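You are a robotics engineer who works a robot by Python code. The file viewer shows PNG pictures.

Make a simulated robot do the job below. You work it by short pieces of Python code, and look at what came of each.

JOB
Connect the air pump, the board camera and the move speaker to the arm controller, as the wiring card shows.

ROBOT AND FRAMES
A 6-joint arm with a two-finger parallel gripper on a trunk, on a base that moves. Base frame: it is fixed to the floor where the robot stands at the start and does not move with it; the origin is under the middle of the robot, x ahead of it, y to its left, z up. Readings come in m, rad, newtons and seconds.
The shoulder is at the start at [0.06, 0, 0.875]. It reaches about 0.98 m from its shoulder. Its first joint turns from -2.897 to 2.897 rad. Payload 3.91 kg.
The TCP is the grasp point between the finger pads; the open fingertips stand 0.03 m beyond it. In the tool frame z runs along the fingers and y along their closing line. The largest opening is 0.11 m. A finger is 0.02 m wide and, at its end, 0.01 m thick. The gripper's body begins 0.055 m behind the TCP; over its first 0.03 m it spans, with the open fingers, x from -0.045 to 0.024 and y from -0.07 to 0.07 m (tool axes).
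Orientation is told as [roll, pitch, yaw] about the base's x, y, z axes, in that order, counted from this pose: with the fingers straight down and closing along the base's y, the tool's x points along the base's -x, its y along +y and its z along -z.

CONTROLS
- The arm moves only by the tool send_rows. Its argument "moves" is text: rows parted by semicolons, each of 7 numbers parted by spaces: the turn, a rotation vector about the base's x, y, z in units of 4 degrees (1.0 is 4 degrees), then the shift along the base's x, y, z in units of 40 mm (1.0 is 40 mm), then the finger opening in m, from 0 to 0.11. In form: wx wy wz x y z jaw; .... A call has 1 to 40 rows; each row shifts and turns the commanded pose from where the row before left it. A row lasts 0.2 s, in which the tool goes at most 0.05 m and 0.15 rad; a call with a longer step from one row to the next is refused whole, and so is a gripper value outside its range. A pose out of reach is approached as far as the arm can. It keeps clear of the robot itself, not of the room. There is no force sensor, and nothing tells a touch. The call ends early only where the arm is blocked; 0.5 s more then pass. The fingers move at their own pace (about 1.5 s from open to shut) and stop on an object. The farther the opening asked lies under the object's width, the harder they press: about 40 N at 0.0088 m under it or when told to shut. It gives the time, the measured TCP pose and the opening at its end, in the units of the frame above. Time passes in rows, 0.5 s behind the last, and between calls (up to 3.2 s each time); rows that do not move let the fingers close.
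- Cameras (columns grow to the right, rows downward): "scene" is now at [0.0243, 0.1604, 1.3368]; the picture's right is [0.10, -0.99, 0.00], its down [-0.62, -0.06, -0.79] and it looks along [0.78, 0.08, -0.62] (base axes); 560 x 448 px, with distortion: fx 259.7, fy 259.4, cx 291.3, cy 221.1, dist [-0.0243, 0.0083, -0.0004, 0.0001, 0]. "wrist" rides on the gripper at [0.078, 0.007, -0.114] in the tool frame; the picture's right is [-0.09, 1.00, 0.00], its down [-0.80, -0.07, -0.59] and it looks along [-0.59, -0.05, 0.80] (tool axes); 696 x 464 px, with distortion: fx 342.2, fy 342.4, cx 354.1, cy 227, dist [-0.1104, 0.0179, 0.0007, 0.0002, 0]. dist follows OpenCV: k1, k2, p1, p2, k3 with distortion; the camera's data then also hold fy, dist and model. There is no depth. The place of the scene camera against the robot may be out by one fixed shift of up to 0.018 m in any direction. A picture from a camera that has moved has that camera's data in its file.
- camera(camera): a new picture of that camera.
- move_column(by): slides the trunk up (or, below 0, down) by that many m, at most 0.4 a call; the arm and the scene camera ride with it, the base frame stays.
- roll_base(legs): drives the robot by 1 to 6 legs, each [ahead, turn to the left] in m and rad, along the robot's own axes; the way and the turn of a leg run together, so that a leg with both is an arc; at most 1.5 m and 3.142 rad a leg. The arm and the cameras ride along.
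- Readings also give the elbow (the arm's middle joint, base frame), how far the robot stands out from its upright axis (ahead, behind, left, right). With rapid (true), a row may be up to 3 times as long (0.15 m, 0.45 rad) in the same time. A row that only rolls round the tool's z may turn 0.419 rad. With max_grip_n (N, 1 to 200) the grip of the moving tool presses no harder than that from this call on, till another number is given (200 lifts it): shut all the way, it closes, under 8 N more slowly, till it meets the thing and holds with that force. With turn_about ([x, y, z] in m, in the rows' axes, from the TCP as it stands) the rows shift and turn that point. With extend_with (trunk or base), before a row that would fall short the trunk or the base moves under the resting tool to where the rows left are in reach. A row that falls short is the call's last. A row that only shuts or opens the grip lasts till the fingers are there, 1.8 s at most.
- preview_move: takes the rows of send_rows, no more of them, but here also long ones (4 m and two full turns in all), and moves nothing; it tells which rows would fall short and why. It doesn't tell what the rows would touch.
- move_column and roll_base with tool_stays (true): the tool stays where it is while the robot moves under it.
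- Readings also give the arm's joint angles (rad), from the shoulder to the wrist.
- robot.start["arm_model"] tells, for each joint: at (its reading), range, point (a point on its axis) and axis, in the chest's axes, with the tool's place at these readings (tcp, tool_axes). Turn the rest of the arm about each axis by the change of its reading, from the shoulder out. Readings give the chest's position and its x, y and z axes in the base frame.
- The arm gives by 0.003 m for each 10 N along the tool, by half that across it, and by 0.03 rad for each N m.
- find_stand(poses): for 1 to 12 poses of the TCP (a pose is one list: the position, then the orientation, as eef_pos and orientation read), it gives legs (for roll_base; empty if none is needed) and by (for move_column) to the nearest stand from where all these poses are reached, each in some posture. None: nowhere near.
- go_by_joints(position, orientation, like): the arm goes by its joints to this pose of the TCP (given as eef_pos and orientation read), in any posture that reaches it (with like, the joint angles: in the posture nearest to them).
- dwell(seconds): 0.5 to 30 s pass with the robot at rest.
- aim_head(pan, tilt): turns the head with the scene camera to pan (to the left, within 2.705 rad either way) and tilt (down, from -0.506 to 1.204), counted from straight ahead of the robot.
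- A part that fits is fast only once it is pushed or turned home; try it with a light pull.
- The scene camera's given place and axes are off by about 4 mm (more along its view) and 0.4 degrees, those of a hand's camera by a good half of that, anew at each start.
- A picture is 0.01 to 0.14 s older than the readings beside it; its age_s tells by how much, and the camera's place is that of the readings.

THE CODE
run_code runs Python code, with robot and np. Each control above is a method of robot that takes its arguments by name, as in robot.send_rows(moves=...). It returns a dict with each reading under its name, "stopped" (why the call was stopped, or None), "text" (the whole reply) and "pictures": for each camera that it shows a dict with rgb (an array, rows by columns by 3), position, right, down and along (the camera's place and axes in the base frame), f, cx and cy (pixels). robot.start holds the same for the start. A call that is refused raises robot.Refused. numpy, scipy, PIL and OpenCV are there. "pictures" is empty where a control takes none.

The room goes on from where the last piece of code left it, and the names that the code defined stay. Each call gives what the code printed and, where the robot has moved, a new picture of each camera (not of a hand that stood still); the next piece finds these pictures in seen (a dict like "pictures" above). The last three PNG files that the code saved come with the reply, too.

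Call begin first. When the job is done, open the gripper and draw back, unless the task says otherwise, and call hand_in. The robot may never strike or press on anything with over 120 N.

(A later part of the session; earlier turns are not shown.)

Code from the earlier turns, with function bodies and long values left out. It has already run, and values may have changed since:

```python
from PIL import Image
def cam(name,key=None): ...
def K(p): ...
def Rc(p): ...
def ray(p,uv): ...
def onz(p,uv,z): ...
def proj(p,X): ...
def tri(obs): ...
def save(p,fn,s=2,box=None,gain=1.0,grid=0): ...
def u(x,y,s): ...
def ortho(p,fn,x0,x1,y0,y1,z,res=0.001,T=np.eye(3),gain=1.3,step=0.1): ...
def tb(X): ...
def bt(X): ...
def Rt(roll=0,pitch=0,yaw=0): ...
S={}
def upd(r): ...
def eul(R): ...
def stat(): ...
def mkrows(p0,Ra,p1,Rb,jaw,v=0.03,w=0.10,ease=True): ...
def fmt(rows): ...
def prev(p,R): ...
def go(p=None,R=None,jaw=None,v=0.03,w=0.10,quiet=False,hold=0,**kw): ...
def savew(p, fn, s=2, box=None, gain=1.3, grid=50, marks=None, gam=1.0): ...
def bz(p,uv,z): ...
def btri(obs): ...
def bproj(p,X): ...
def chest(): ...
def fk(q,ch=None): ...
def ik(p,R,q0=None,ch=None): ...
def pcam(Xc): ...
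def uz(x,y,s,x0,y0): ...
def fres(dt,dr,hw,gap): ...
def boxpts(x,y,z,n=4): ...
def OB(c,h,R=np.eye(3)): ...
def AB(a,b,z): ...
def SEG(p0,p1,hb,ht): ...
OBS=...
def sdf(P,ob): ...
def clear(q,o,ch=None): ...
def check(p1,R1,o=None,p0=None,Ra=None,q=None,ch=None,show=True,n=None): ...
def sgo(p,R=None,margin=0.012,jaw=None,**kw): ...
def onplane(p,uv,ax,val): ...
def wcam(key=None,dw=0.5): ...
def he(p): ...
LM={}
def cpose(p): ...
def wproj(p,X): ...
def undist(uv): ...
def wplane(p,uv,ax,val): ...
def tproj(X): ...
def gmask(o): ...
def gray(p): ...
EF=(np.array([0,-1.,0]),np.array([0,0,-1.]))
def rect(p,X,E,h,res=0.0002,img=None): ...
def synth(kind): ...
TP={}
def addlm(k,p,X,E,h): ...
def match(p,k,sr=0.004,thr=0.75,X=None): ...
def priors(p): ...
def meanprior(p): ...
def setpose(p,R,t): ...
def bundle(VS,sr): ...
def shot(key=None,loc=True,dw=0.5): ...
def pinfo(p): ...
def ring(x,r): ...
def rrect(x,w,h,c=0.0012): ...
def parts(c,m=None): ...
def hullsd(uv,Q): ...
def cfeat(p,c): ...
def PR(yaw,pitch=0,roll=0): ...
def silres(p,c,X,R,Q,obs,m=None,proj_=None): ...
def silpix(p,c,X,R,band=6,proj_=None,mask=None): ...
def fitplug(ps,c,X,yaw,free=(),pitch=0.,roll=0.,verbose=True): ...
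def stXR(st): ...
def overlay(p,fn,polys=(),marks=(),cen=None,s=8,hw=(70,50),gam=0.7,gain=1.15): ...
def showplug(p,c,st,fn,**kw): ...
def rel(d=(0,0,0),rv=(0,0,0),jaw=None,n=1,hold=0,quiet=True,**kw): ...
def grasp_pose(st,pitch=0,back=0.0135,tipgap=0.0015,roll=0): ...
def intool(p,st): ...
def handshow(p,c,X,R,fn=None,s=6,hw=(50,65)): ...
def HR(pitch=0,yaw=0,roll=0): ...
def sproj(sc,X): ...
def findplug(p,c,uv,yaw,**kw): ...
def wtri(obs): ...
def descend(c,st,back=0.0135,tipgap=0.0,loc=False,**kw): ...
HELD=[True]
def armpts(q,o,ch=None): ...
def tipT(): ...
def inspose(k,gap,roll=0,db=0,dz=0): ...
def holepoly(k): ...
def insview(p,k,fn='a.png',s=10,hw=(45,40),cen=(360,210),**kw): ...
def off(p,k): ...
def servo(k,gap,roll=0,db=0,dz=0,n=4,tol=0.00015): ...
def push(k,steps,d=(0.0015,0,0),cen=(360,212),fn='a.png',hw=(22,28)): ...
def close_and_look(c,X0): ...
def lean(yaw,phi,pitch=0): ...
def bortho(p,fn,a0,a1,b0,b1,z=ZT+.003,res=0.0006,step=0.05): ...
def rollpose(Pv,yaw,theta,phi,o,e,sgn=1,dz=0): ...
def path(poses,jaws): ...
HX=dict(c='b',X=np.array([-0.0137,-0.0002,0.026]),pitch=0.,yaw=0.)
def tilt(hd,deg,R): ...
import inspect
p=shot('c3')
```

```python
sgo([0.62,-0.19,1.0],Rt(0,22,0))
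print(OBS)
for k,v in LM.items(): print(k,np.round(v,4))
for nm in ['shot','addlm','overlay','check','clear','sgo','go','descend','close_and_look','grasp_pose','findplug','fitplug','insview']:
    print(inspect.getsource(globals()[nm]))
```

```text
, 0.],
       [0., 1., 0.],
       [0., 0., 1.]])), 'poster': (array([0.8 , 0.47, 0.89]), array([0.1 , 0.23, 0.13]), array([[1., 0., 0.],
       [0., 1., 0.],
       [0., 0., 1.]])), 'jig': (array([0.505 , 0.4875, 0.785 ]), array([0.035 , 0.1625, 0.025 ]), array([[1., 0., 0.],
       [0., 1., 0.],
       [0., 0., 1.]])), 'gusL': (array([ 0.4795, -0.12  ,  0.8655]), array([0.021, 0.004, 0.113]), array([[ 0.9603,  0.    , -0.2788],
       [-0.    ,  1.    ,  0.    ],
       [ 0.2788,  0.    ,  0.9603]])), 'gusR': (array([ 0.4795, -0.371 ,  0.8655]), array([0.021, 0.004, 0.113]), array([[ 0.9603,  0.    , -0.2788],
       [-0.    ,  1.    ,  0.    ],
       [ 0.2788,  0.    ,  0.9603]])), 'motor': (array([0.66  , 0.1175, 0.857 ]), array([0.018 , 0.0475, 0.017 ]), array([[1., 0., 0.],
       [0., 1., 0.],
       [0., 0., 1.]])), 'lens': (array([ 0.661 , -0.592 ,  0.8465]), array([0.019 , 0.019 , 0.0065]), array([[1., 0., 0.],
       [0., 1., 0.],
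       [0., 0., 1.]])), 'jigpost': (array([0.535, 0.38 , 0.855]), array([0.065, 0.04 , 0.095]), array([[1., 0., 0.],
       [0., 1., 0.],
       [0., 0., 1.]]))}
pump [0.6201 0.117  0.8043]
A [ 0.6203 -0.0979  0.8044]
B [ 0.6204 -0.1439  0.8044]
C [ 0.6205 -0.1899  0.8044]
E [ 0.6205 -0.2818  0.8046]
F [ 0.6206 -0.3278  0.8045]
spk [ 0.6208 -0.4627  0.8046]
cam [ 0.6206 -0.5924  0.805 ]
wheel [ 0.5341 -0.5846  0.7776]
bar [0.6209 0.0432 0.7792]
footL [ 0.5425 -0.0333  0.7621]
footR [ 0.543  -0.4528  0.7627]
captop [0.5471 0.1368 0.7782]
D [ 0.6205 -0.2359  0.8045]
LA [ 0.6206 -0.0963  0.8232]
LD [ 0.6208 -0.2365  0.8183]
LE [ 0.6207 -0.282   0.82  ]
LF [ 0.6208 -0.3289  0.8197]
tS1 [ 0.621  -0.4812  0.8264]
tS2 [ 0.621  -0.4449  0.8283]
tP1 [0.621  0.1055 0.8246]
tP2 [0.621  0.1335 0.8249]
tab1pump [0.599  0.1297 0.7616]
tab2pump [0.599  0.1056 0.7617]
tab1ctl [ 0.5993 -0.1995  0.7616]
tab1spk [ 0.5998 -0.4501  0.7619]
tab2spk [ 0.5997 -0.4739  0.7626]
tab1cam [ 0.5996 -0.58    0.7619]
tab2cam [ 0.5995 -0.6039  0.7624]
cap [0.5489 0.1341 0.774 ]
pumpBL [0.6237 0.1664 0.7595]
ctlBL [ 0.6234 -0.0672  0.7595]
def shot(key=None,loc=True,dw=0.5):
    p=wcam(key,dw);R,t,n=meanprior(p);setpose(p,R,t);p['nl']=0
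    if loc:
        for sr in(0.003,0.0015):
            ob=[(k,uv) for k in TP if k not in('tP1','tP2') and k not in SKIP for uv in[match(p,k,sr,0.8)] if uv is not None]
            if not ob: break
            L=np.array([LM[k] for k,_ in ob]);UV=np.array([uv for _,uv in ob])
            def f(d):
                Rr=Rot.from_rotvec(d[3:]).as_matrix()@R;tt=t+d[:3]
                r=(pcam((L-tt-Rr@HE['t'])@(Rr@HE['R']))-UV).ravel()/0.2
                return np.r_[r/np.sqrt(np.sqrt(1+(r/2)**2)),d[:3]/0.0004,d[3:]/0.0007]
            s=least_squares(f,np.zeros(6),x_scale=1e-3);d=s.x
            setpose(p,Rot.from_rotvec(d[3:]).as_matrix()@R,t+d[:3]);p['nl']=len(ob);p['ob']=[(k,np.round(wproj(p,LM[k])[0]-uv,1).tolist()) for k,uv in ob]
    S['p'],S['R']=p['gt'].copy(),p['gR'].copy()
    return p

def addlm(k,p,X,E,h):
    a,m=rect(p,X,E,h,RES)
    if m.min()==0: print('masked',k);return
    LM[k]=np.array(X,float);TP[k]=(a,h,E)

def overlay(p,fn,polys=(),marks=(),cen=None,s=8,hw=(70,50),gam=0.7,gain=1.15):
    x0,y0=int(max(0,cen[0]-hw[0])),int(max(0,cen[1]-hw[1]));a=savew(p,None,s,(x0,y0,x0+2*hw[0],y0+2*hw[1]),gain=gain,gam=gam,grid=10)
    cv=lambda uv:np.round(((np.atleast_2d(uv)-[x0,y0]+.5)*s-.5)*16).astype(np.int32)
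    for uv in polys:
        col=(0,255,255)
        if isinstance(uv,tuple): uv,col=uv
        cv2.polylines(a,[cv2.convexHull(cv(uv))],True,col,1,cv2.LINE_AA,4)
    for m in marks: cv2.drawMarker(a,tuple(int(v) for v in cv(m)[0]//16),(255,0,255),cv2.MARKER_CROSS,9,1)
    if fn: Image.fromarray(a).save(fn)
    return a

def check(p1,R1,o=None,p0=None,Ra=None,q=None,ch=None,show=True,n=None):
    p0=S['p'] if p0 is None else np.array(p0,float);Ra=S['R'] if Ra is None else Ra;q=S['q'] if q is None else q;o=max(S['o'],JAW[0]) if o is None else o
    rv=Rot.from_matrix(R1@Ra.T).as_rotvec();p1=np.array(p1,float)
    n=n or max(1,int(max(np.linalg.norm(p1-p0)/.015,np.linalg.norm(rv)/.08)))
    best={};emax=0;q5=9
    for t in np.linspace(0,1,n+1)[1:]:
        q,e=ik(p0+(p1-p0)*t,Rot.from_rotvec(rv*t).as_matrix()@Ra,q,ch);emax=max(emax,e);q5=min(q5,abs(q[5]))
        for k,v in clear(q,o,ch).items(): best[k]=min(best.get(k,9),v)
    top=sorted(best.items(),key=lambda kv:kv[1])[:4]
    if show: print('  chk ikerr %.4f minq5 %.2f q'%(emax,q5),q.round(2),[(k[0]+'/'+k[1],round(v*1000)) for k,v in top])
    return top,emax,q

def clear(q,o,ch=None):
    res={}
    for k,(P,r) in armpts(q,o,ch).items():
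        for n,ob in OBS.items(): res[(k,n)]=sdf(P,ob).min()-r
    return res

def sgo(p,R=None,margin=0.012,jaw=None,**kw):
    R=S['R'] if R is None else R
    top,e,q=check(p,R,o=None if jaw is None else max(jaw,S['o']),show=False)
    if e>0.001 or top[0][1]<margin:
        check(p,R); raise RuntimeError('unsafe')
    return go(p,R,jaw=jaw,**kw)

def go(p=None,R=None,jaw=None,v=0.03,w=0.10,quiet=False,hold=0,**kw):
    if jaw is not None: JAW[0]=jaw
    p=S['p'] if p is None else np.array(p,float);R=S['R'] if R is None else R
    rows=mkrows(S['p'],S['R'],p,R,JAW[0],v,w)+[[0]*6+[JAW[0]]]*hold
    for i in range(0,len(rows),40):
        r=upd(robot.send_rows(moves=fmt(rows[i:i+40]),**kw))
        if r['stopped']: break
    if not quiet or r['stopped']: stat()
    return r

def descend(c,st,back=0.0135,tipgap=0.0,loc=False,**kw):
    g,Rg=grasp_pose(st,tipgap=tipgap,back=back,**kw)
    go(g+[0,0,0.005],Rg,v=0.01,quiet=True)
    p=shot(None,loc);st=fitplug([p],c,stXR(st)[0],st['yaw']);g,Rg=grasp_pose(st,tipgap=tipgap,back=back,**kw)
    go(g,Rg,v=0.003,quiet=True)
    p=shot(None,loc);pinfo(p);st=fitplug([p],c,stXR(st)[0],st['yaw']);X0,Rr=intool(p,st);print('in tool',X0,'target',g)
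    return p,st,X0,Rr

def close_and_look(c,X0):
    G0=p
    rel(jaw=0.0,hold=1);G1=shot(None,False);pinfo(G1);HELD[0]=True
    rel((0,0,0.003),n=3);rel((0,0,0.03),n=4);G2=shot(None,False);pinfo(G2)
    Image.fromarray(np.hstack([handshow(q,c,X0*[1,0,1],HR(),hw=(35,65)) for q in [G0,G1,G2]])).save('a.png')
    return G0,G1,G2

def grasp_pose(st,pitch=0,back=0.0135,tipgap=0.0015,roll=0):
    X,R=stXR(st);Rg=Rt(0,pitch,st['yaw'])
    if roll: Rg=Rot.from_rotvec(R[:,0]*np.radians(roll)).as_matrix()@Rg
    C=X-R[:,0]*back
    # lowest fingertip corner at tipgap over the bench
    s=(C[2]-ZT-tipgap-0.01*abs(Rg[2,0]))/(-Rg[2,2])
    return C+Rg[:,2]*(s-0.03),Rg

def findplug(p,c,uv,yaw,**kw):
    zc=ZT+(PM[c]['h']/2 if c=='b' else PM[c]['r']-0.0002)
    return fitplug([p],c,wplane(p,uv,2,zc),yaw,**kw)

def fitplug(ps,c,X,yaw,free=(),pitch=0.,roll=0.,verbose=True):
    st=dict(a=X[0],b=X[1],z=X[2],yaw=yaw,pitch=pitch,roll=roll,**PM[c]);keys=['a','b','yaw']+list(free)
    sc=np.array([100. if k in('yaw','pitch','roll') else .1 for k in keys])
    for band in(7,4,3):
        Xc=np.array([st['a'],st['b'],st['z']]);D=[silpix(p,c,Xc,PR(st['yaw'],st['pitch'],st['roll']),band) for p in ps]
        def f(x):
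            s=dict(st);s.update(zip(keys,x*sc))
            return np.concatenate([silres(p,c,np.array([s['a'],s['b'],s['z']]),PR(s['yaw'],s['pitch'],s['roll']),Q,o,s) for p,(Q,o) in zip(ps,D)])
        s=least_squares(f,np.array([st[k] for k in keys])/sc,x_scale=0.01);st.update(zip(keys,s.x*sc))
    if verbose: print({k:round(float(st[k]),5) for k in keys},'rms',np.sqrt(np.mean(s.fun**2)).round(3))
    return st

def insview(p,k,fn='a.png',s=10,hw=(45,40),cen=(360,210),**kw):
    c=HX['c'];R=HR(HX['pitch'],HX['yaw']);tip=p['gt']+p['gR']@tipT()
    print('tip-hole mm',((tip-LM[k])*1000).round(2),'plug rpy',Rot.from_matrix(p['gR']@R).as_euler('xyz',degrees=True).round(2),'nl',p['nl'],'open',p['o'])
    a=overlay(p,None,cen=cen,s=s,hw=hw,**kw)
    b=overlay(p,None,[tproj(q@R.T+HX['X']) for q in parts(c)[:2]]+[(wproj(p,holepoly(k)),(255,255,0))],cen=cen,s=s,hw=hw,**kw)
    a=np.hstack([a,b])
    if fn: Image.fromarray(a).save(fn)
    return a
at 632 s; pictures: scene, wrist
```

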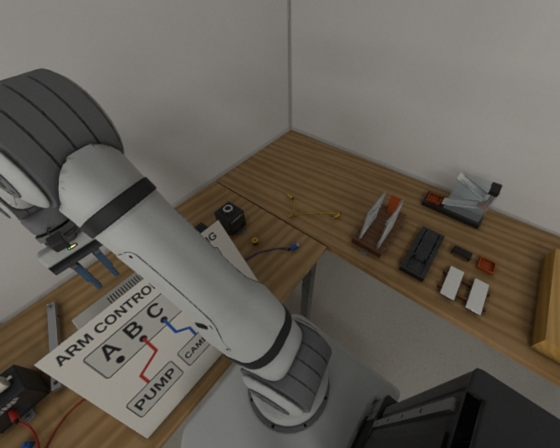

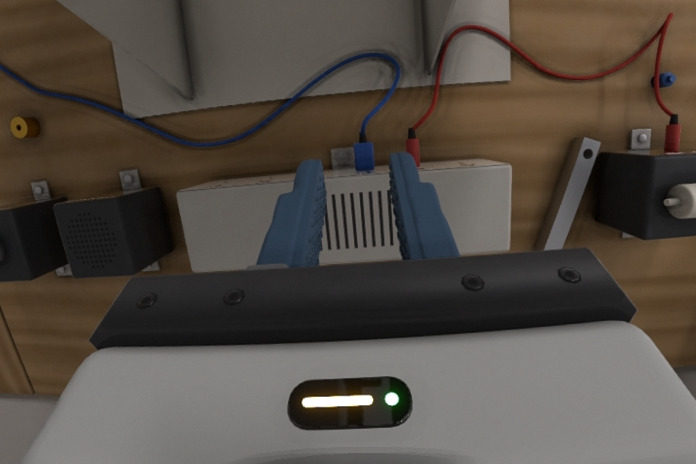

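```python
sgo([0.62,-0.45,1.0],Rt(0,22,0),jaw=0.034)
sgo([0.60,-0.59,0.97],Rt(0,15,0))
p=shot('k0');print(p['nl'],p.get('ob'))
bortho(p,'a.png',0.3,0.72,-0.85,-0.30)
```

```text
t 634.5 p [ 0.6225 -0.4472  1.001 ] rpy [ 0.06 22.35 -0.17] open 0.0336 q [ 0.25  0.57  0.    1.65 -0.1   1.3  -0.22] elb [ 0.4  -0.36  1.38] chest [ 0.094 -0.297  1.068]  
t 636.7 p [ 0.5983 -0.5917  0.9678] rpy [-0.11 14.95  0.11] open 0.0336 q [ 0.52  0.63  0.    1.62 -0.15  1.12 -0.46] elb [ 0.38 -0.43  1.37] chest [ 0.094 -0.297  1.068]  
6 [('F', [0.1, 0.1]), ('wheel', [-0.1, -0.2]), ('tab1spk', [-0.2, 0.1]), ('tab2spk', [0.2, 0.1]), ('tab1cam', [-0.2, 0.2]), ('tab2cam', [0.2, -0.4])]
at 637 s; pictures: scene, wrist, a.png
```

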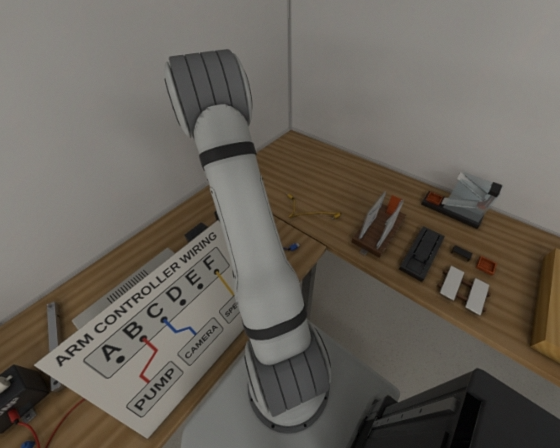

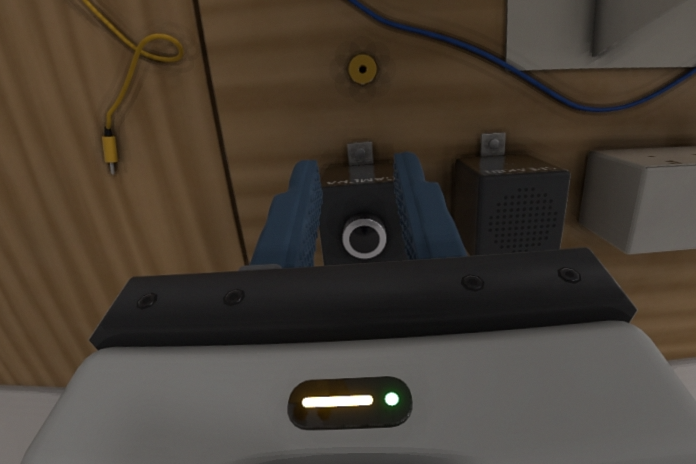

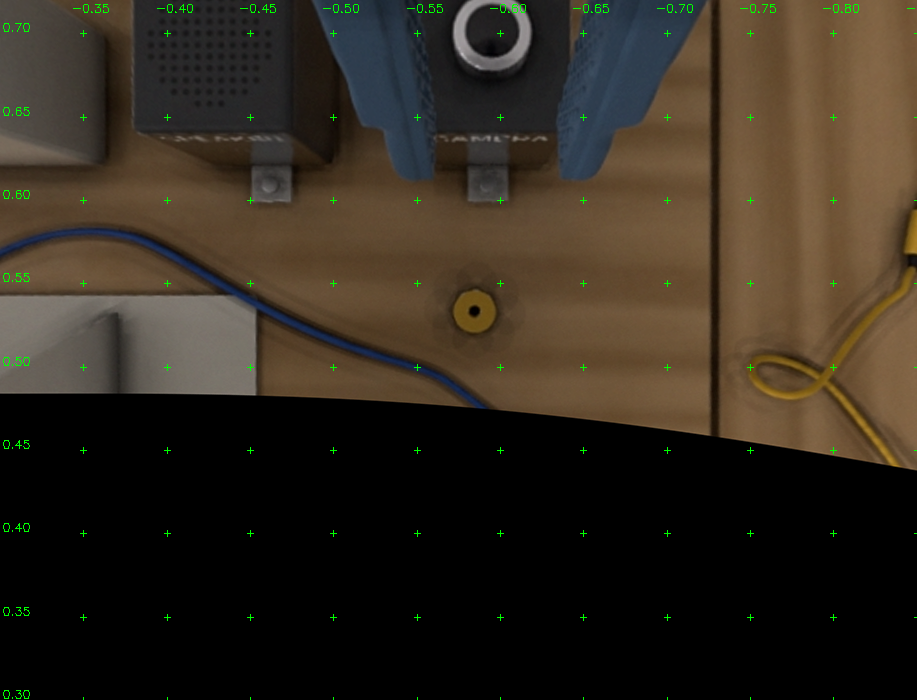

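```python
V=[]
sgo([0.575,-0.592,0.86],Rt(0,0,0),jaw=0.06)
V.append(shot('v1'))
sgo([0.580,-0.592,0.828],Rt(0,0,0))
V.append(shot('v2'))
sgo([0.57,-0.56,0.83],Rt(0,-5,0))
V.append(shot('v3'))
ims=[]
for p in V:
    print(p['nl'],p.get('ob'))
    uv=wproj(p,LM['cam'])[0]
    ims.append(overlay(p,None,[(wproj(p,holepoly('cam')),(255,255,0))],cen=uv,s=7,hw=(40,45),gain=2.0))
Image.fromarray(np.hstack(ims)).save('a.png')
```

```text
t 639.4 p [ 0.5747 -0.5922  0.8603] rpy [ 0.06 -0.23  0.17] open 0.0599 q [ 0.6   0.68  0.    1.89  0.    0.57 -0.62] elb [ 0.38 -0.46  1.36] chest [ 0.094 -0.297  1.068]  
t 640.7 p [ 0.5781 -0.5918  0.8275] rpy [ 0.06 -0.23  0.17] open 0.0599 q [ 0.59  0.75  0.    1.87  0.01  0.52 -0.61] elb [ 0.4  -0.47  1.34] chest [ 0.094 -0.297  1.068]  
t 642.1 p [ 0.57   -0.5601  0.8289] rpy [ 0.06 -4.47  0.11] open 0.0599 q [ 0.57  0.69  0.    2.    0.12  0.38 -0.69] elb [ 0.39 -0.46  1.35] chest [ 0.094 -0.297  1.068]  
9 [('spk', [-0.2, -0.1]), ('cam', [0.1, -0.1]), ('tS1', [-0.1, -0.1]), ('tS2', [0.1, -0.0]), ('wheel', [0.0, 0.0]), ('tab1spk', [-0.0, 0.0]), ('tab2spk', [0.5, 0.3]), ('tab1cam', [-0.1, 0.2]), ('tab2cam', [-0.1, 0.1])]
7 [('spk', [-0.2, 0.0]), ('tS2', [0.0, -0.1]), ('wheel', [0.1, -0.0]), ('tab1spk', [-0.2, -0.1]), ('tab2spk', [0.3, 0.4]), ('tab1cam', [-0.0, -0.1]), ('tab2cam', [0.1, 0.3])]
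4 [('wheel', [-0.1, -0.2]), ('tab1spk', [-0.2, -0.2]), ('tab2spk', [0.2, 0.4]), ('tab1cam', [0.2, 0.2])]
at 643 s; pictures: scene, wrist, a.png
```

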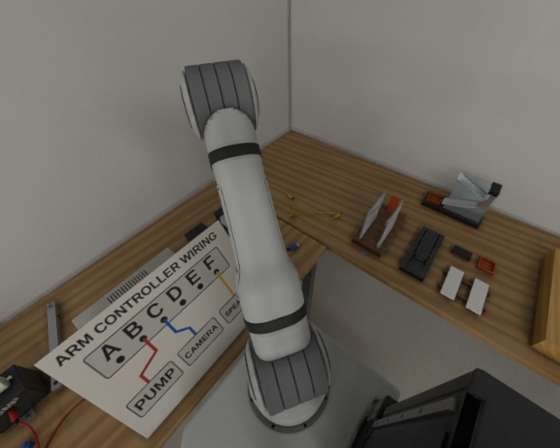

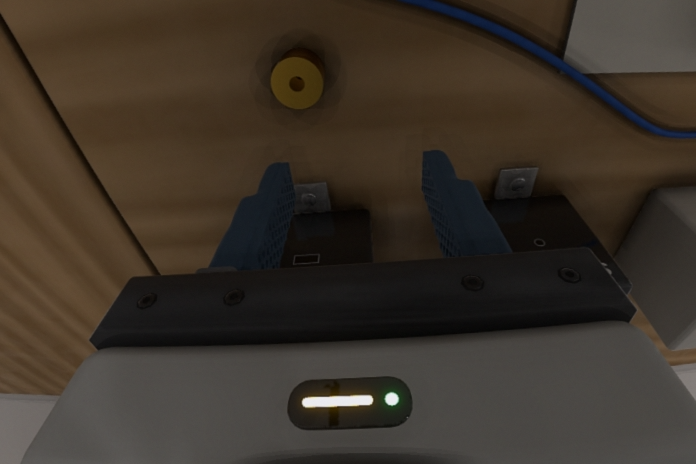

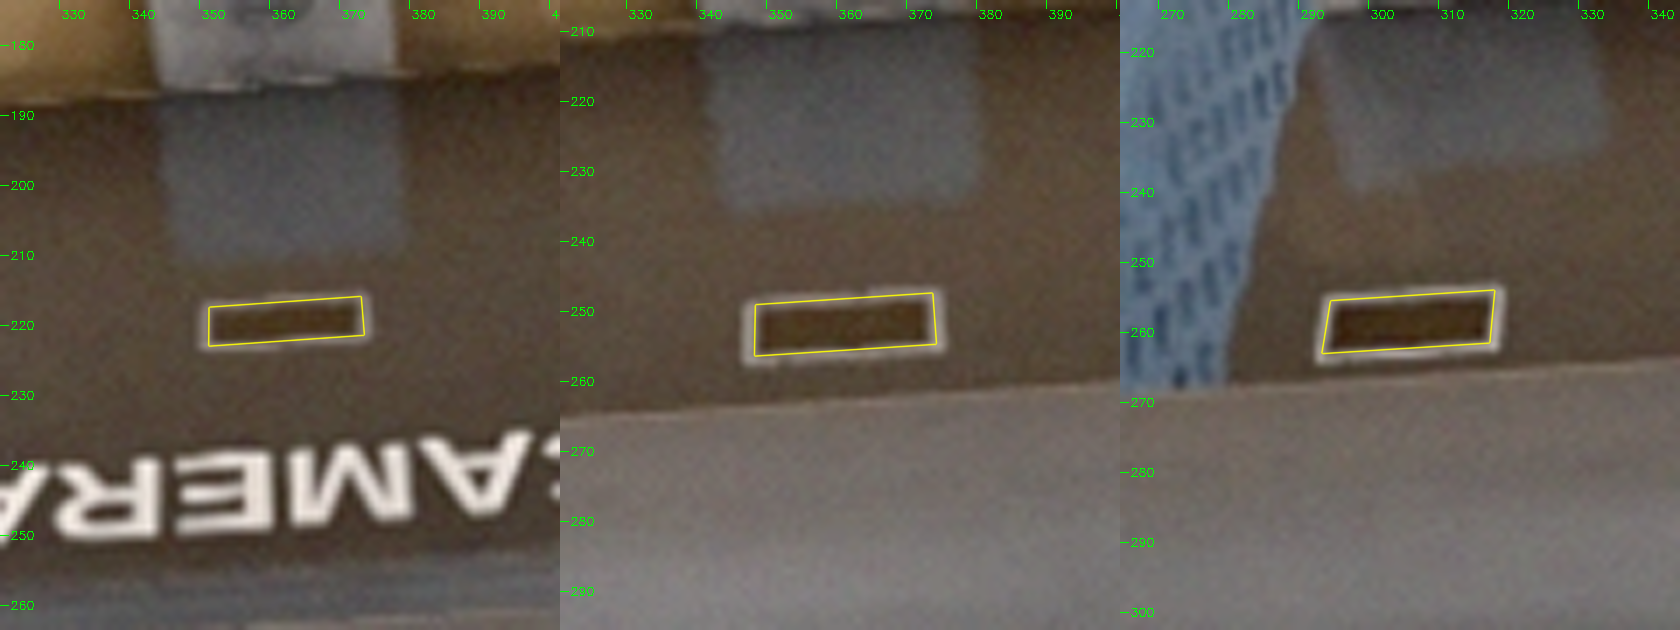

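```python
p=V[0]
for k,uv in [('tC1',(356,244)),('tC2',(371,243)),('tC3',(337,245)),('tC4',(385,241))]:
    X=wplane(p,uv,0,0.6206);print(k,X)
    addlm(k,p,X,EF,0.006)
LM['cam'][2]=0.8048
sgo([0.56,-0.60,0.93],Rt(0,0,0),jaw=0.034)
print(check([0.45,-0.65,0.93],Rt(0,0,-60)))
print(check([0.42,-0.65,0.90],Rt(0,0,-125)))
```

```text
tC1 [ 0.6206 -0.5964  0.8279]
Traceback (most recent call last):
  File "code96", line 4, in <module>
    addlm(k,p,X,EF,0.006)
    ~~~~~^^^^^^^^^^^^^^^^
  File "code23", line 14, in addlm
    a,m=rect(p,X,E,h,RES)
        ~~~~^^^^^^^^^^^^^
  File "code22", line 29, in rect
    n1,n2=int(round(h[0]/res)),int(round(h[1]/res));i,j=np.meshgrid(np.arange(-n1,n1+1),np.arange(-n2,n2+1))
                    ~^^^
TypeError: 'float' object is not subscriptable
at 643 s; pictures: none, as the robot has not moved
```

```python
print({k:TP[k][1] for k in TP})
p=V[0]
for k,uv in [('tC1',(356,244)),('tC2',(371,243)),('tC3',(337,245)),('tC4',(385,241))]:
    X=wplane(p,uv,0,0.6206);print(k,X)
    addlm(k,p,X,EF,(0.004,0.006))
LM['cam'][2]=0.8048
sgo([0.56,-0.60,0.93],Rt(0,0,0),jaw=0.034)
check([0.45,-0.65,0.93],Rt(0,0,-60))
check([0.42,-0.65,0.90],Rt(0,0,-125));
```

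```text
{'pump': (0.0062, 0.0062), 'A': (0.0062, 0.0062), 'B': (0.0062, 0.0062), 'C': (0.0095, 0.0056), 'D': (0.0095, 0.0056), 'E': (0.0052, 0.0052), 'F': (0.0052, 0.0052), 'spk': (0.0052, 0.0052), 'cam': (0.0095, 0.0056), 'LA': (0.0085, 0.0085), 'LD': (0.0085, 0.0085), 'LE': (0.0085, 0.0085), 'LF': (0.0085, 0.0085), 'tS1': (0.011, 0.007), 'tS2': (0.011, 0.007), 'tP1': (0.014, 0.008), 'tP2': (0.014, 0.008), 'wheel': (0.008, 0.008), 'bar': (0.0065, 0.0065), 'footL': (0.008, 0.008), 'footR': (0.008, 0.008), 'tab1pump': (0.0055, 0.0055), 'tab2pump': (0.0055, 0.0055), 'tab1ctl': (0.0055, 0.0055), 'tab1spk': (0.0055, 0.0055), 'tab2spk': (0.0055, 0.0055), 'tab1cam': (0.0055, 0.0055), 'tab2cam': (0.0055, 0.0055), 'cap': (0.009, 0.009), 'pumpBL': (0.006, 0.006), 'ctlBL': (0.008, 0.008)}
tC1 [ 0.6206 -0.5964  0.8279]
tC2 [ 0.6206 -0.5881  0.8279]
tC3 [ 0.6206 -0.607   0.8276]
tC4 [ 0.6206 -0.5803  0.827 ]
t 644.0 p [ 0.56   -0.6012  0.9312] rpy [-0.17 -0.17 -0.29] open 0.0338 q [ 0.63  0.53  0.    1.9  -0.    0.7  -0.63] elb [ 0.35 -0.44  1.39] chest [ 0.094 -0.297  1.068]  
  chk ikerr 0.0000 minq5 0.63 q [0.86 0.46 0.   2.05 0.   0.63 0.18] [('body/card', 80), ('finger/camdev', 83), ('finger/lens', 91), ('cam/card', 108)]
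  chk ikerr 0.0000 minq5 0.53 q [0.91 0.49 0.   2.12 0.   0.53 1.26] [('cam/card', 62), ('finger/camdev', 80), ('body/card', 80), ('finger/lens', 87)]
at 644 s; pictures: scene, wrist
```

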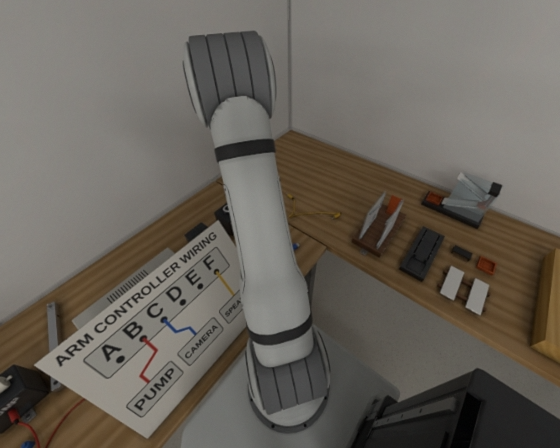

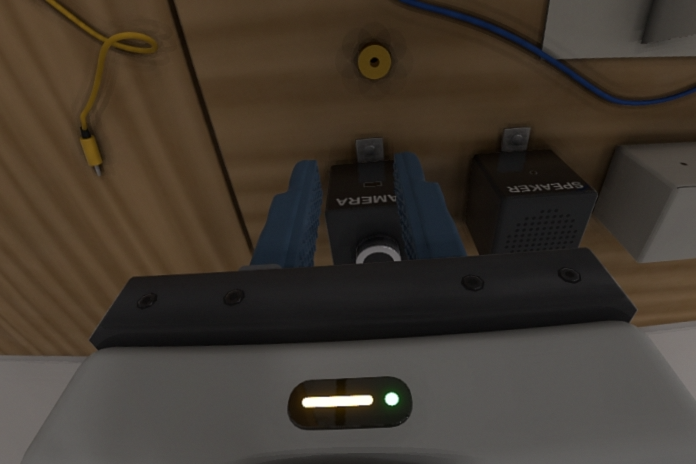

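```python
sgo([0.45,-0.65,0.93],Rt(0,0,-60))
sgo([0.43,-0.62,0.88],Rt(0,0,-125))
p=shot('b0',loc=False)
bortho(p,'a.png',0.3,0.6,-0.78,-0.48)
```

```text
t 646.8 p [ 0.4495 -0.6496  0.929 ] rpy [  0.34   0.06 -60.05] open 0.0338 q [0.86 0.46 0.   2.05 0.01 0.63 0.17] elb [ 0.29 -0.46  1.41] chest [ 0.094 -0.297  1.068]  
t 649.8 p [ 0.4303 -0.6192  0.8792] rpy [  -0.23   -0.06 -124.96] open 0.0338 q [ 0.85  0.51  0.    2.18 -0.    0.46  1.33] elb [ 0.3  -0.47  1.4 ] chest [ 0.094 -0.297  1.068]
at 650 s; pictures: scene, wrist, a.png
```

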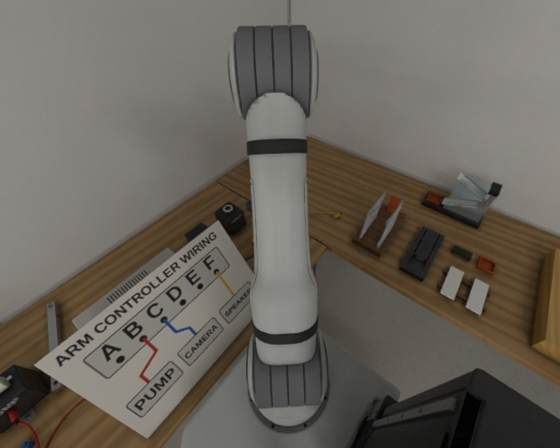

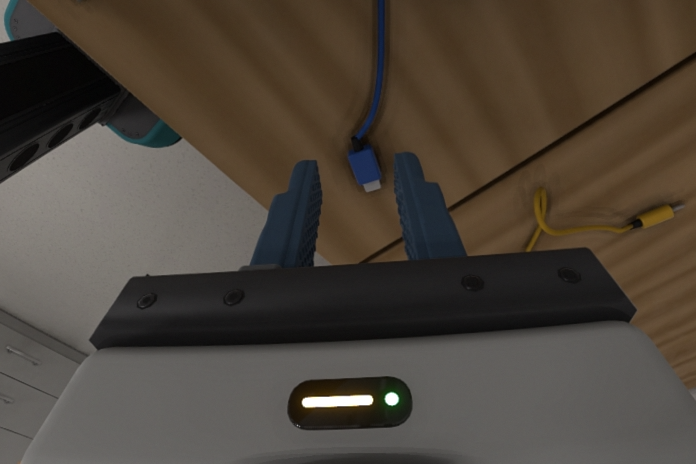

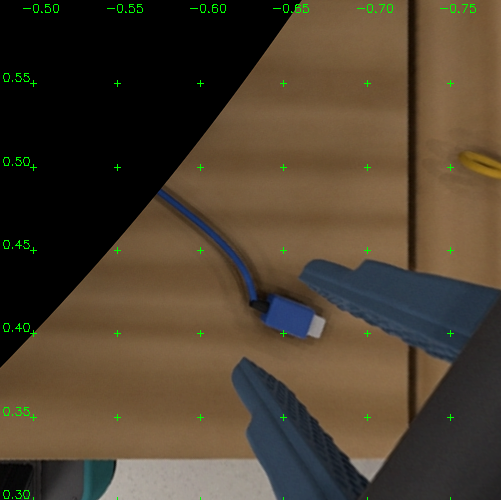

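```python
st=findplug(p,'b',(371,182),-105)
p0=p
g,Rg=grasp_pose(st,tipgap=0)
sgo(g+[0,0,0.03],Rg)
p=shot('b1',loc=False)
st=fitplug([p0,p],'b',stXR(st)[0],st['yaw'])
st2=fitplug([p0,p],'b',stXR(st)[0],st['yaw'],free=('z','pitch','roll'))
```

```text
{'a': 0.40721, 'b': -0.66265, 'yaw': -110.28709} rms 0.081
t 651.5 p [ 0.4118 -0.649   0.8203] rpy [  -0.11    0.   -110.35] open 0.0338 q [ 0.92  0.66  0.    2.13 -0.    0.35  0.99] elb [ 0.32 -0.52  1.36] chest [ 0.094 -0.297  1.068]  
{'a': 0.40704, 'b': -0.66265, 'yaw': -110.52785} rms 0.116
{'a': 0.40734, 'b': -0.66207, 'yaw': -110.75213, 'z': 0.76441, 'pitch': 7.68363, 'roll': 0.76791} rms 0.107
at 652 s; pictures: scene, wrist
```

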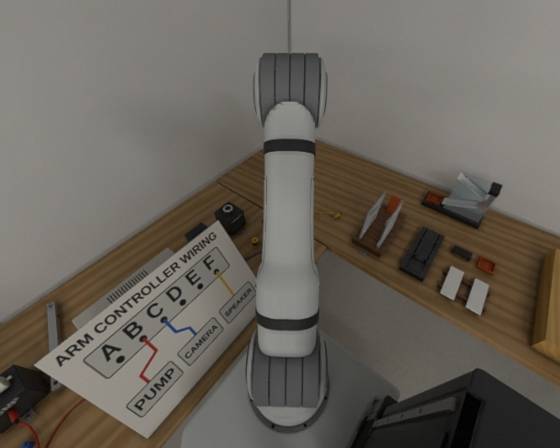

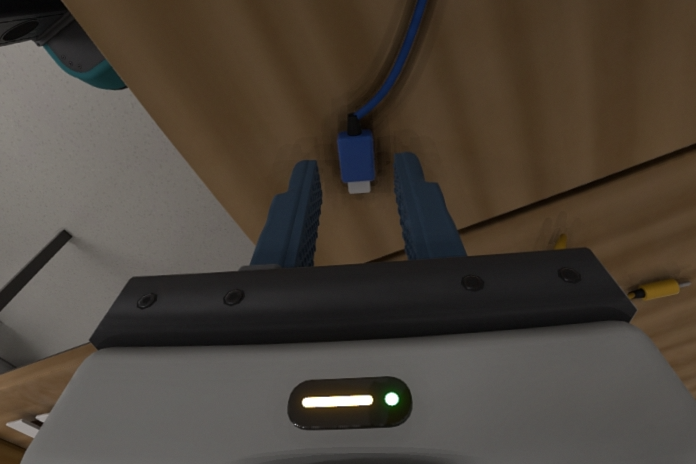

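```python
a=[overlay(p,None,cen=(356,155),s=7,hw=(35,55))]+[showplug(p,'b',s_,None,s=7,hw=(35,55)) for s_ in(st,st2)]
Image.fromarray(np.hstack(a)).save('a.png')
```

```text
at 652 s; pictures: a.png
```

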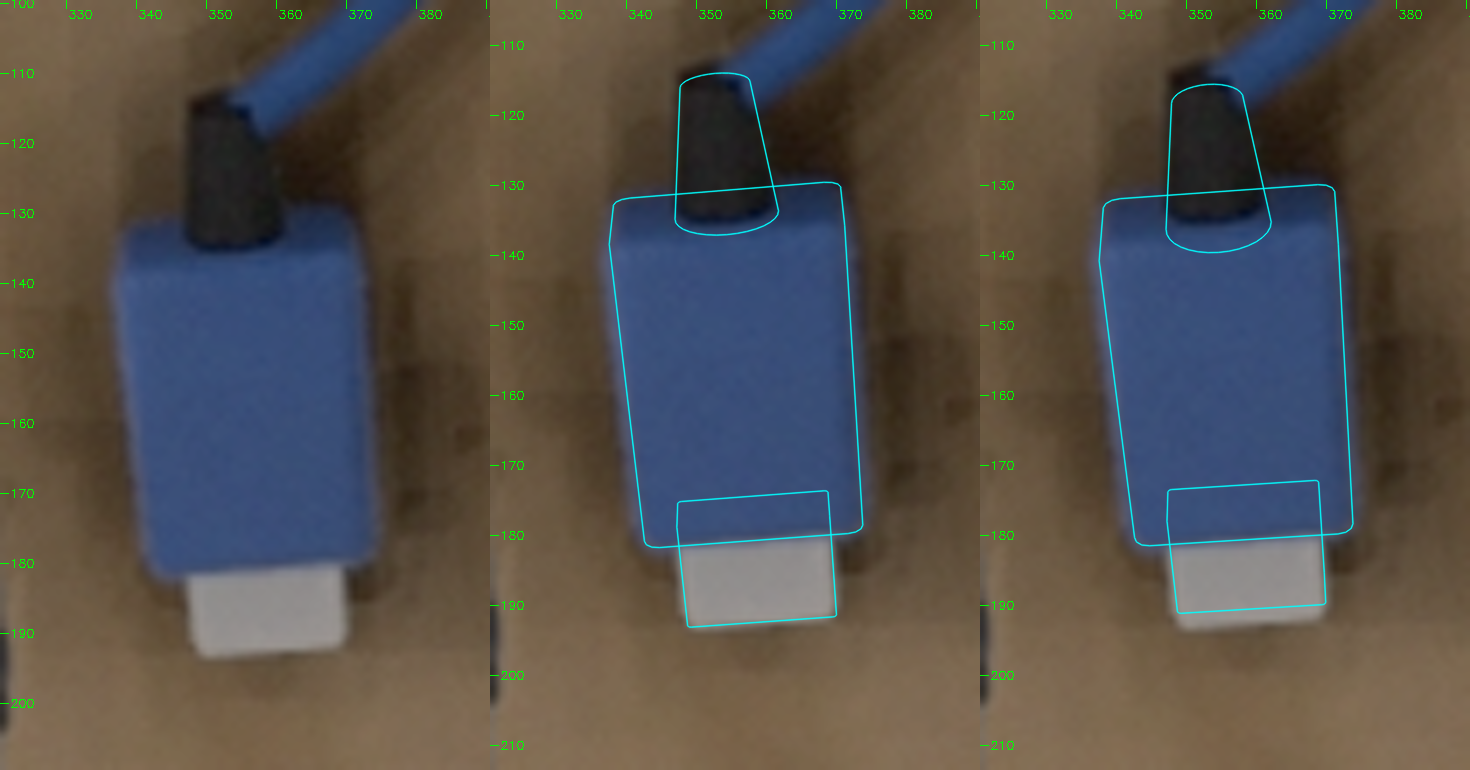

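```python
p,st,X0,Rr=descend('b',st)
stat()
handshow(p,'b',X0,Rr,fn='a.png');
```

```text
{'a': 0.40731, 'b': -0.66317, 'yaw': -110.56698} rms 0.172
pose [ 0.412  -0.6516  0.7906] [  -0.09   -0.05 -110.4 ] nl 0 open 0.0338
{'a': 0.40761, 'b': -0.66328, 'yaw': -110.42519} rms 0.167
in tool [-0.0125  0.      0.0261] target [ 0.412  -0.6505  0.7895]
t 654.8 p [ 0.412  -0.6516  0.7906] rpy [  -0.09   -0.05 -110.4 ] open 0.0338 q [ 0.93  0.74  0.    2.12 -0.    0.29  0.99] elb [ 0.33 -0.54  1.34] chest [ 0.094 -0.297  1.068]
at 655 s; pictures: scene, wrist, a.png
```

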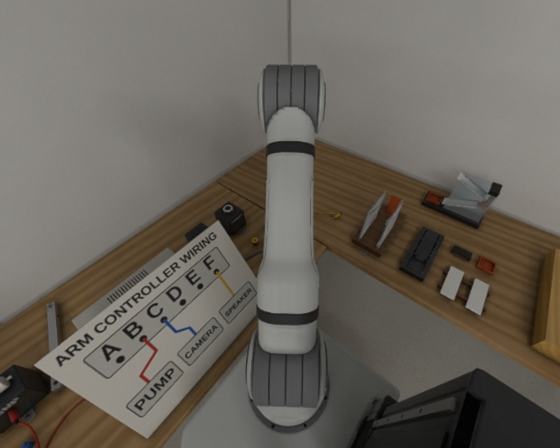

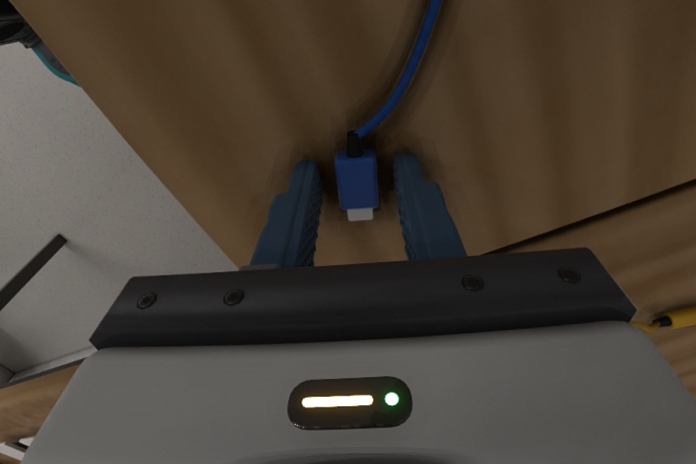

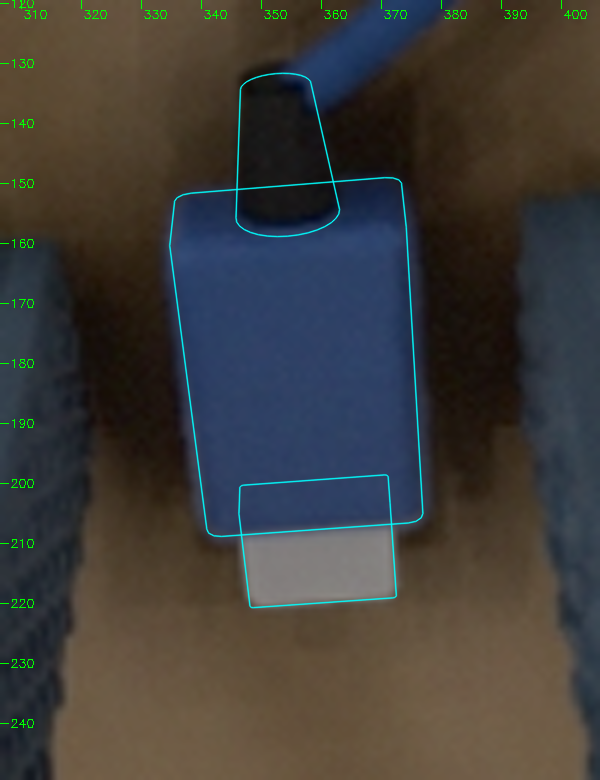

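```python
d=S['R'][:,0]*0.0011
rel(d+[0,0,-0.0002],n=2)
p=shot(None,False);pinfo(p);st=fitplug([p],'b',stXR(st)[0],st['yaw']);X0,Rr=intool(p,st);print(X0)
G0,G1,G2=close_and_look('b',X0)
```

```text
pose [ 0.4122 -0.6492  0.79  ] [  -0.06   -0.02 -110.41] nl 0 open 0.0338
{'a': 0.40768, 'b': -0.662, 'yaw': -110.50693} rms 0.157
[-0.0136  0.0003  0.0255]
pose [ 0.4123 -0.6493  0.7899] [  -0.05   -0.03 -110.41] nl 0 open 0.0165
pose [ 0.412  -0.6483  0.8224] [  -0.09   -0.03 -110.42] nl 0 open 0.0165
at 660 s; pictures: scene, wrist, a.png
```

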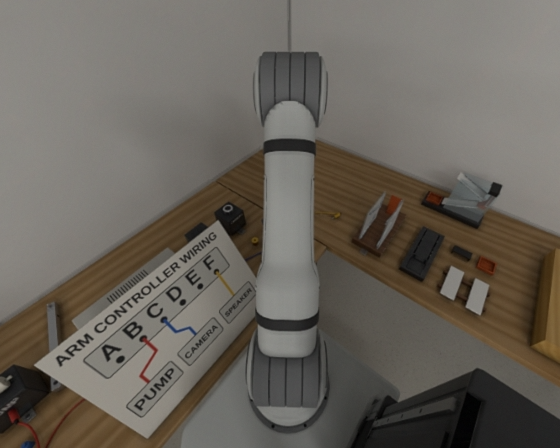

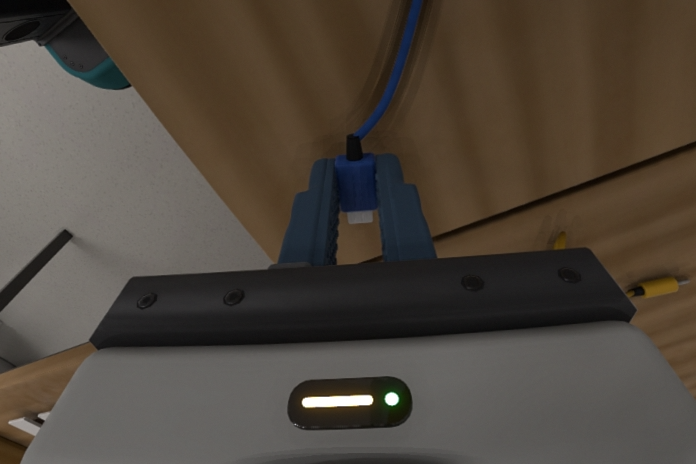

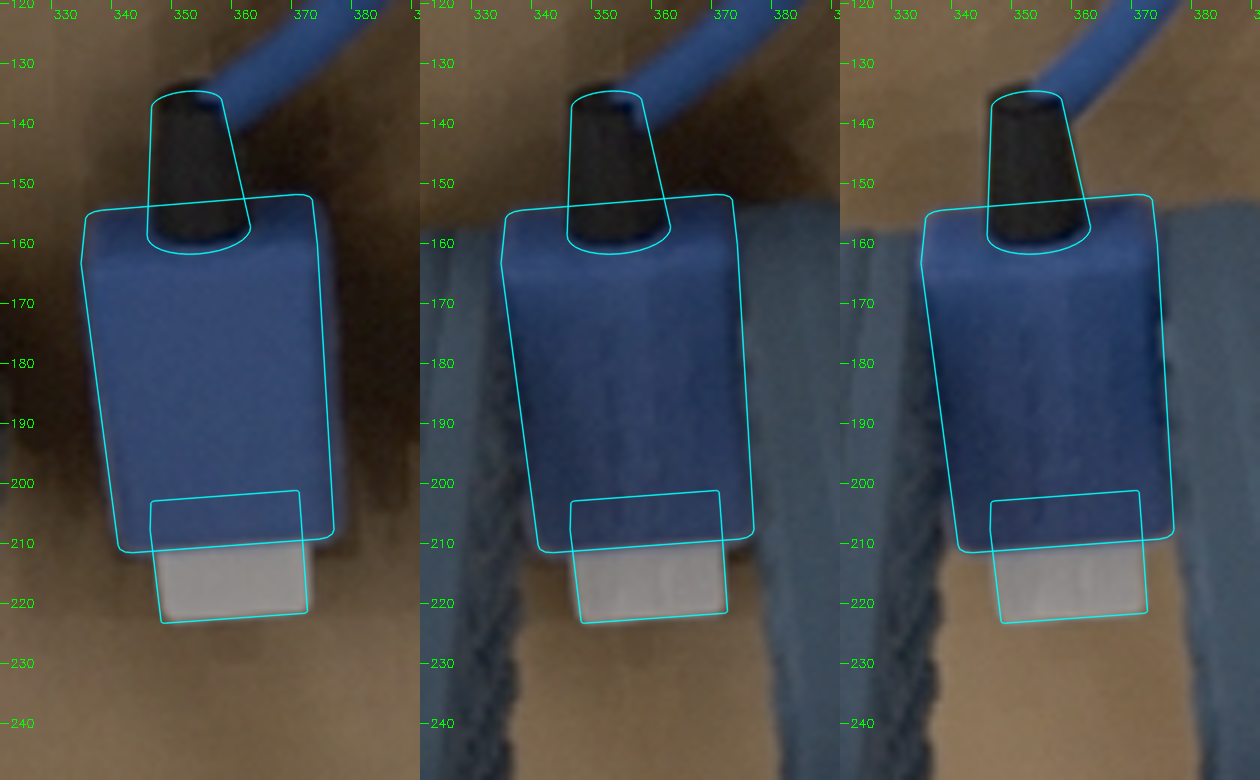

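```python
HX.update(c='b',X=np.array([-0.0136,-0.0001,0.0256]),pitch=0.,yaw=0.)
REF=G2
sgo([0.425,-0.645,0.87],Rt(0,0,-85),v=0.015,w=0.08)
sgo([0.47,-0.625,0.90],Rt(0,0,-45),v=0.015,w=0.08)
p=shot('m1',loc=False);savew(p,'b.png',s=1)
sgo([0.52,-0.59,0.90],Rt(0,0,-15),v=0.015,w=0.08)
p=shot('m2')
```

```text
t 661.4 p [ 0.4245 -0.6461  0.8708] rpy [  0.11   0.06 -85.2 ] open 0.0165 q [0.9  0.55 0.   2.13 0.01 0.46 0.56] elb [ 0.3  -0.49  1.39] chest [ 0.094 -0.297  1.068]  
t 663.7 p [ 0.47   -0.6256  0.8993] rpy [  0.17   0.06 -45.15] open 0.0167 q [ 0.79  0.51  0.    2.08  0.    0.56 -0.02] elb [ 0.31 -0.46  1.4 ] chest [ 0.094 -0.297  1.068]  
t 666.2 p [ 0.5199 -0.5905  0.8993] rpy [ -0.06  -0.17 -15.01] open 0.0167 q [ 0.66  0.53  0.    2.04  0.01  0.57 -0.42] elb [ 0.34 -0.45  1.4 ] chest [ 0.094 -0.297  1.068]
at 667 s; pictures: scene, wrist, b.png
```

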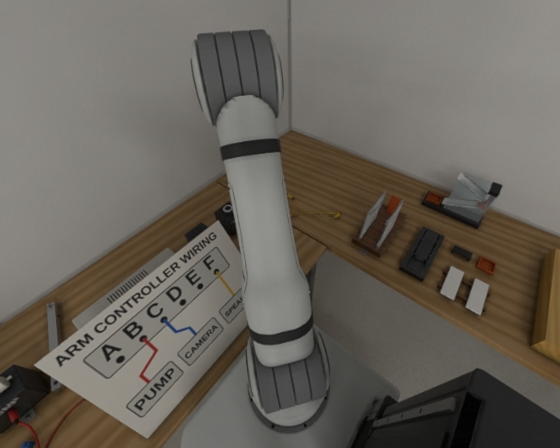

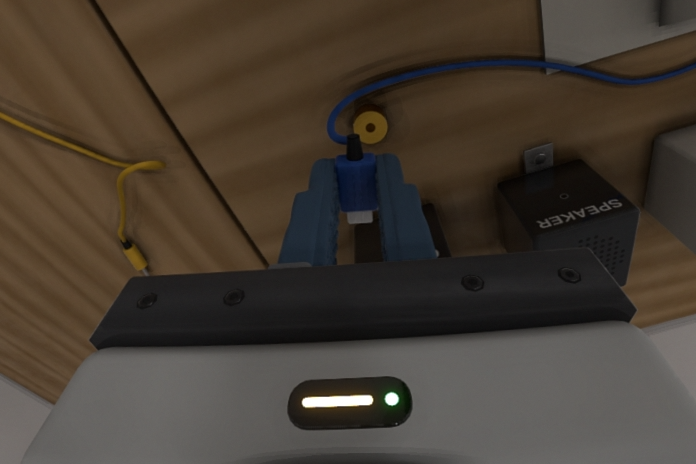

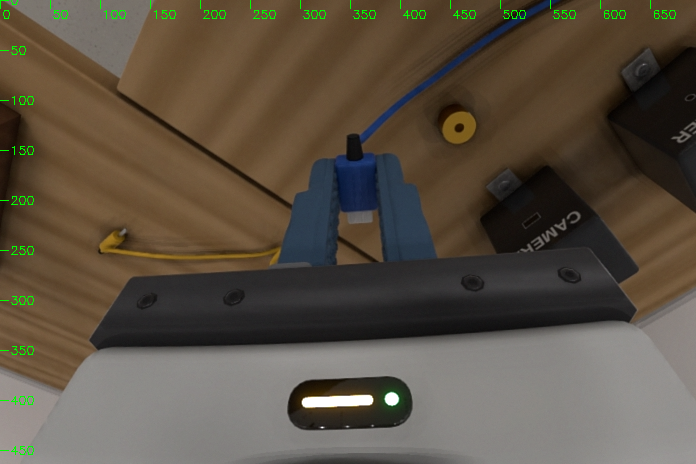

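```python
pa=p
sgo([0.55,-0.56,0.91],Rt(0,0,-5),v=0.012,w=0.06)
pb=shot('m3');savew(pb,'b.png',s=1)
sgo([0.58,-0.54,0.90],Rt(0,0,0),v=0.012,w=0.06)
p=shot('m4')
```

```text
t 668.0 p [ 0.5508 -0.5597  0.909 ] rpy [-0.34  0.17 -5.27] open 0.0167 q [ 0.57  0.52  0.    2.01 -0.01  0.61 -0.48] elb [ 0.35 -0.42  1.4 ] chest [ 0.094 -0.297  1.068]  
t 669.9 p [ 0.5791 -0.5401  0.8989] rpy [0.17 0.23 0.17] open 0.0167 q [ 0.5   0.57  0.    1.96 -0.    0.62 -0.52] elb [ 0.37 -0.42  1.39] chest [ 0.094 -0.297  1.068]
at 670 s; pictures: scene, wrist, b.png
```

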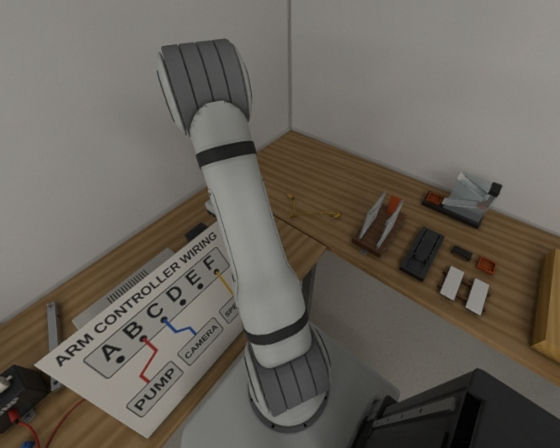

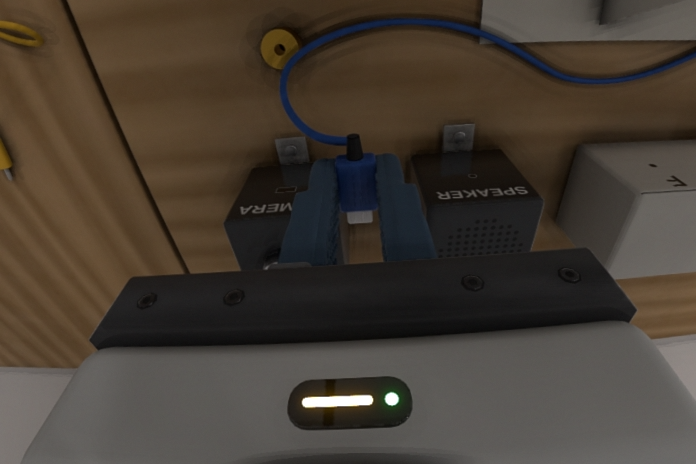

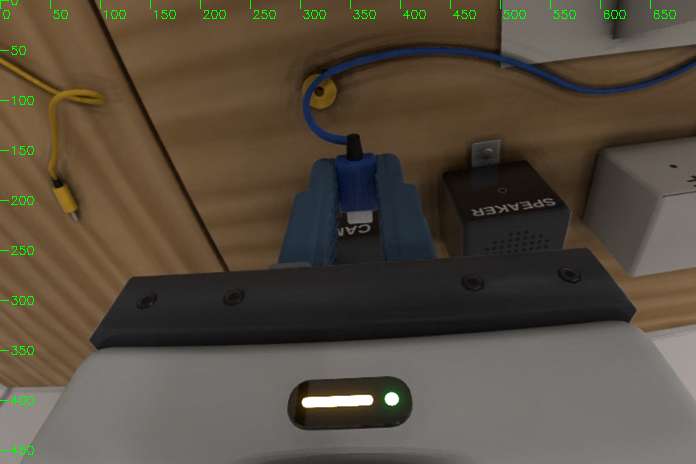

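```python
sgo([0.52,-0.59,0.905],Rt(0,0,-15),v=0.015,w=0.08)
sgo([0.45,-0.63,0.89],Rt(0,0,-50),v=0.015,w=0.08)
sgo([0.41,-0.67,0.86],Rt(0,0,-90),v=0.012,w=0.08)
pb=shot('m5',loc=False);savew(pb,'b.png',s=1)
sgo([0.39,-0.72,0.85],Rt(0,-25,-110),v=0.008,w=0.08)
p=shot('m6',loc=False)
```

```text
t 672.3 p [ 0.5194 -0.5893  0.9044] rpy [  0.4   -0.06 -14.67] open 0.0167 q [ 0.66  0.52  0.    2.03  0.01  0.59 -0.43] elb [ 0.33 -0.44  1.4 ] chest [ 0.094 -0.297  1.068]  
t 674.5 p [ 0.4498 -0.6302  0.8902] rpy [ -0.17   0.17 -49.85] open 0.0167 q [ 0.83  0.52  0.    2.11 -0.    0.52  0.03] elb [ 0.31 -0.47  1.4 ] chest [ 0.094 -0.297  1.068]  
t 676.9 p [ 0.4101 -0.6708  0.8609] rpy [ -0.11   0.   -90.18] open 0.0167 q [ 0.95  0.59  0.    2.09 -0.01  0.46  0.61] elb [ 0.29 -0.51  1.38] chest [ 0.093 -0.297  1.068]  
t 679.3 p [ 0.3891 -0.7204  0.8495] rpy [   0.34  -25.15 -110.18] open 0.0167 q [ 0.9   0.63  0.    2.15 -1.3   0.38  2.24] elb [ 0.32 -0.51  1.37] chest [ 0.094 -0.297  1.068]
at 680 s; pictures: scene, wrist, b.png
```

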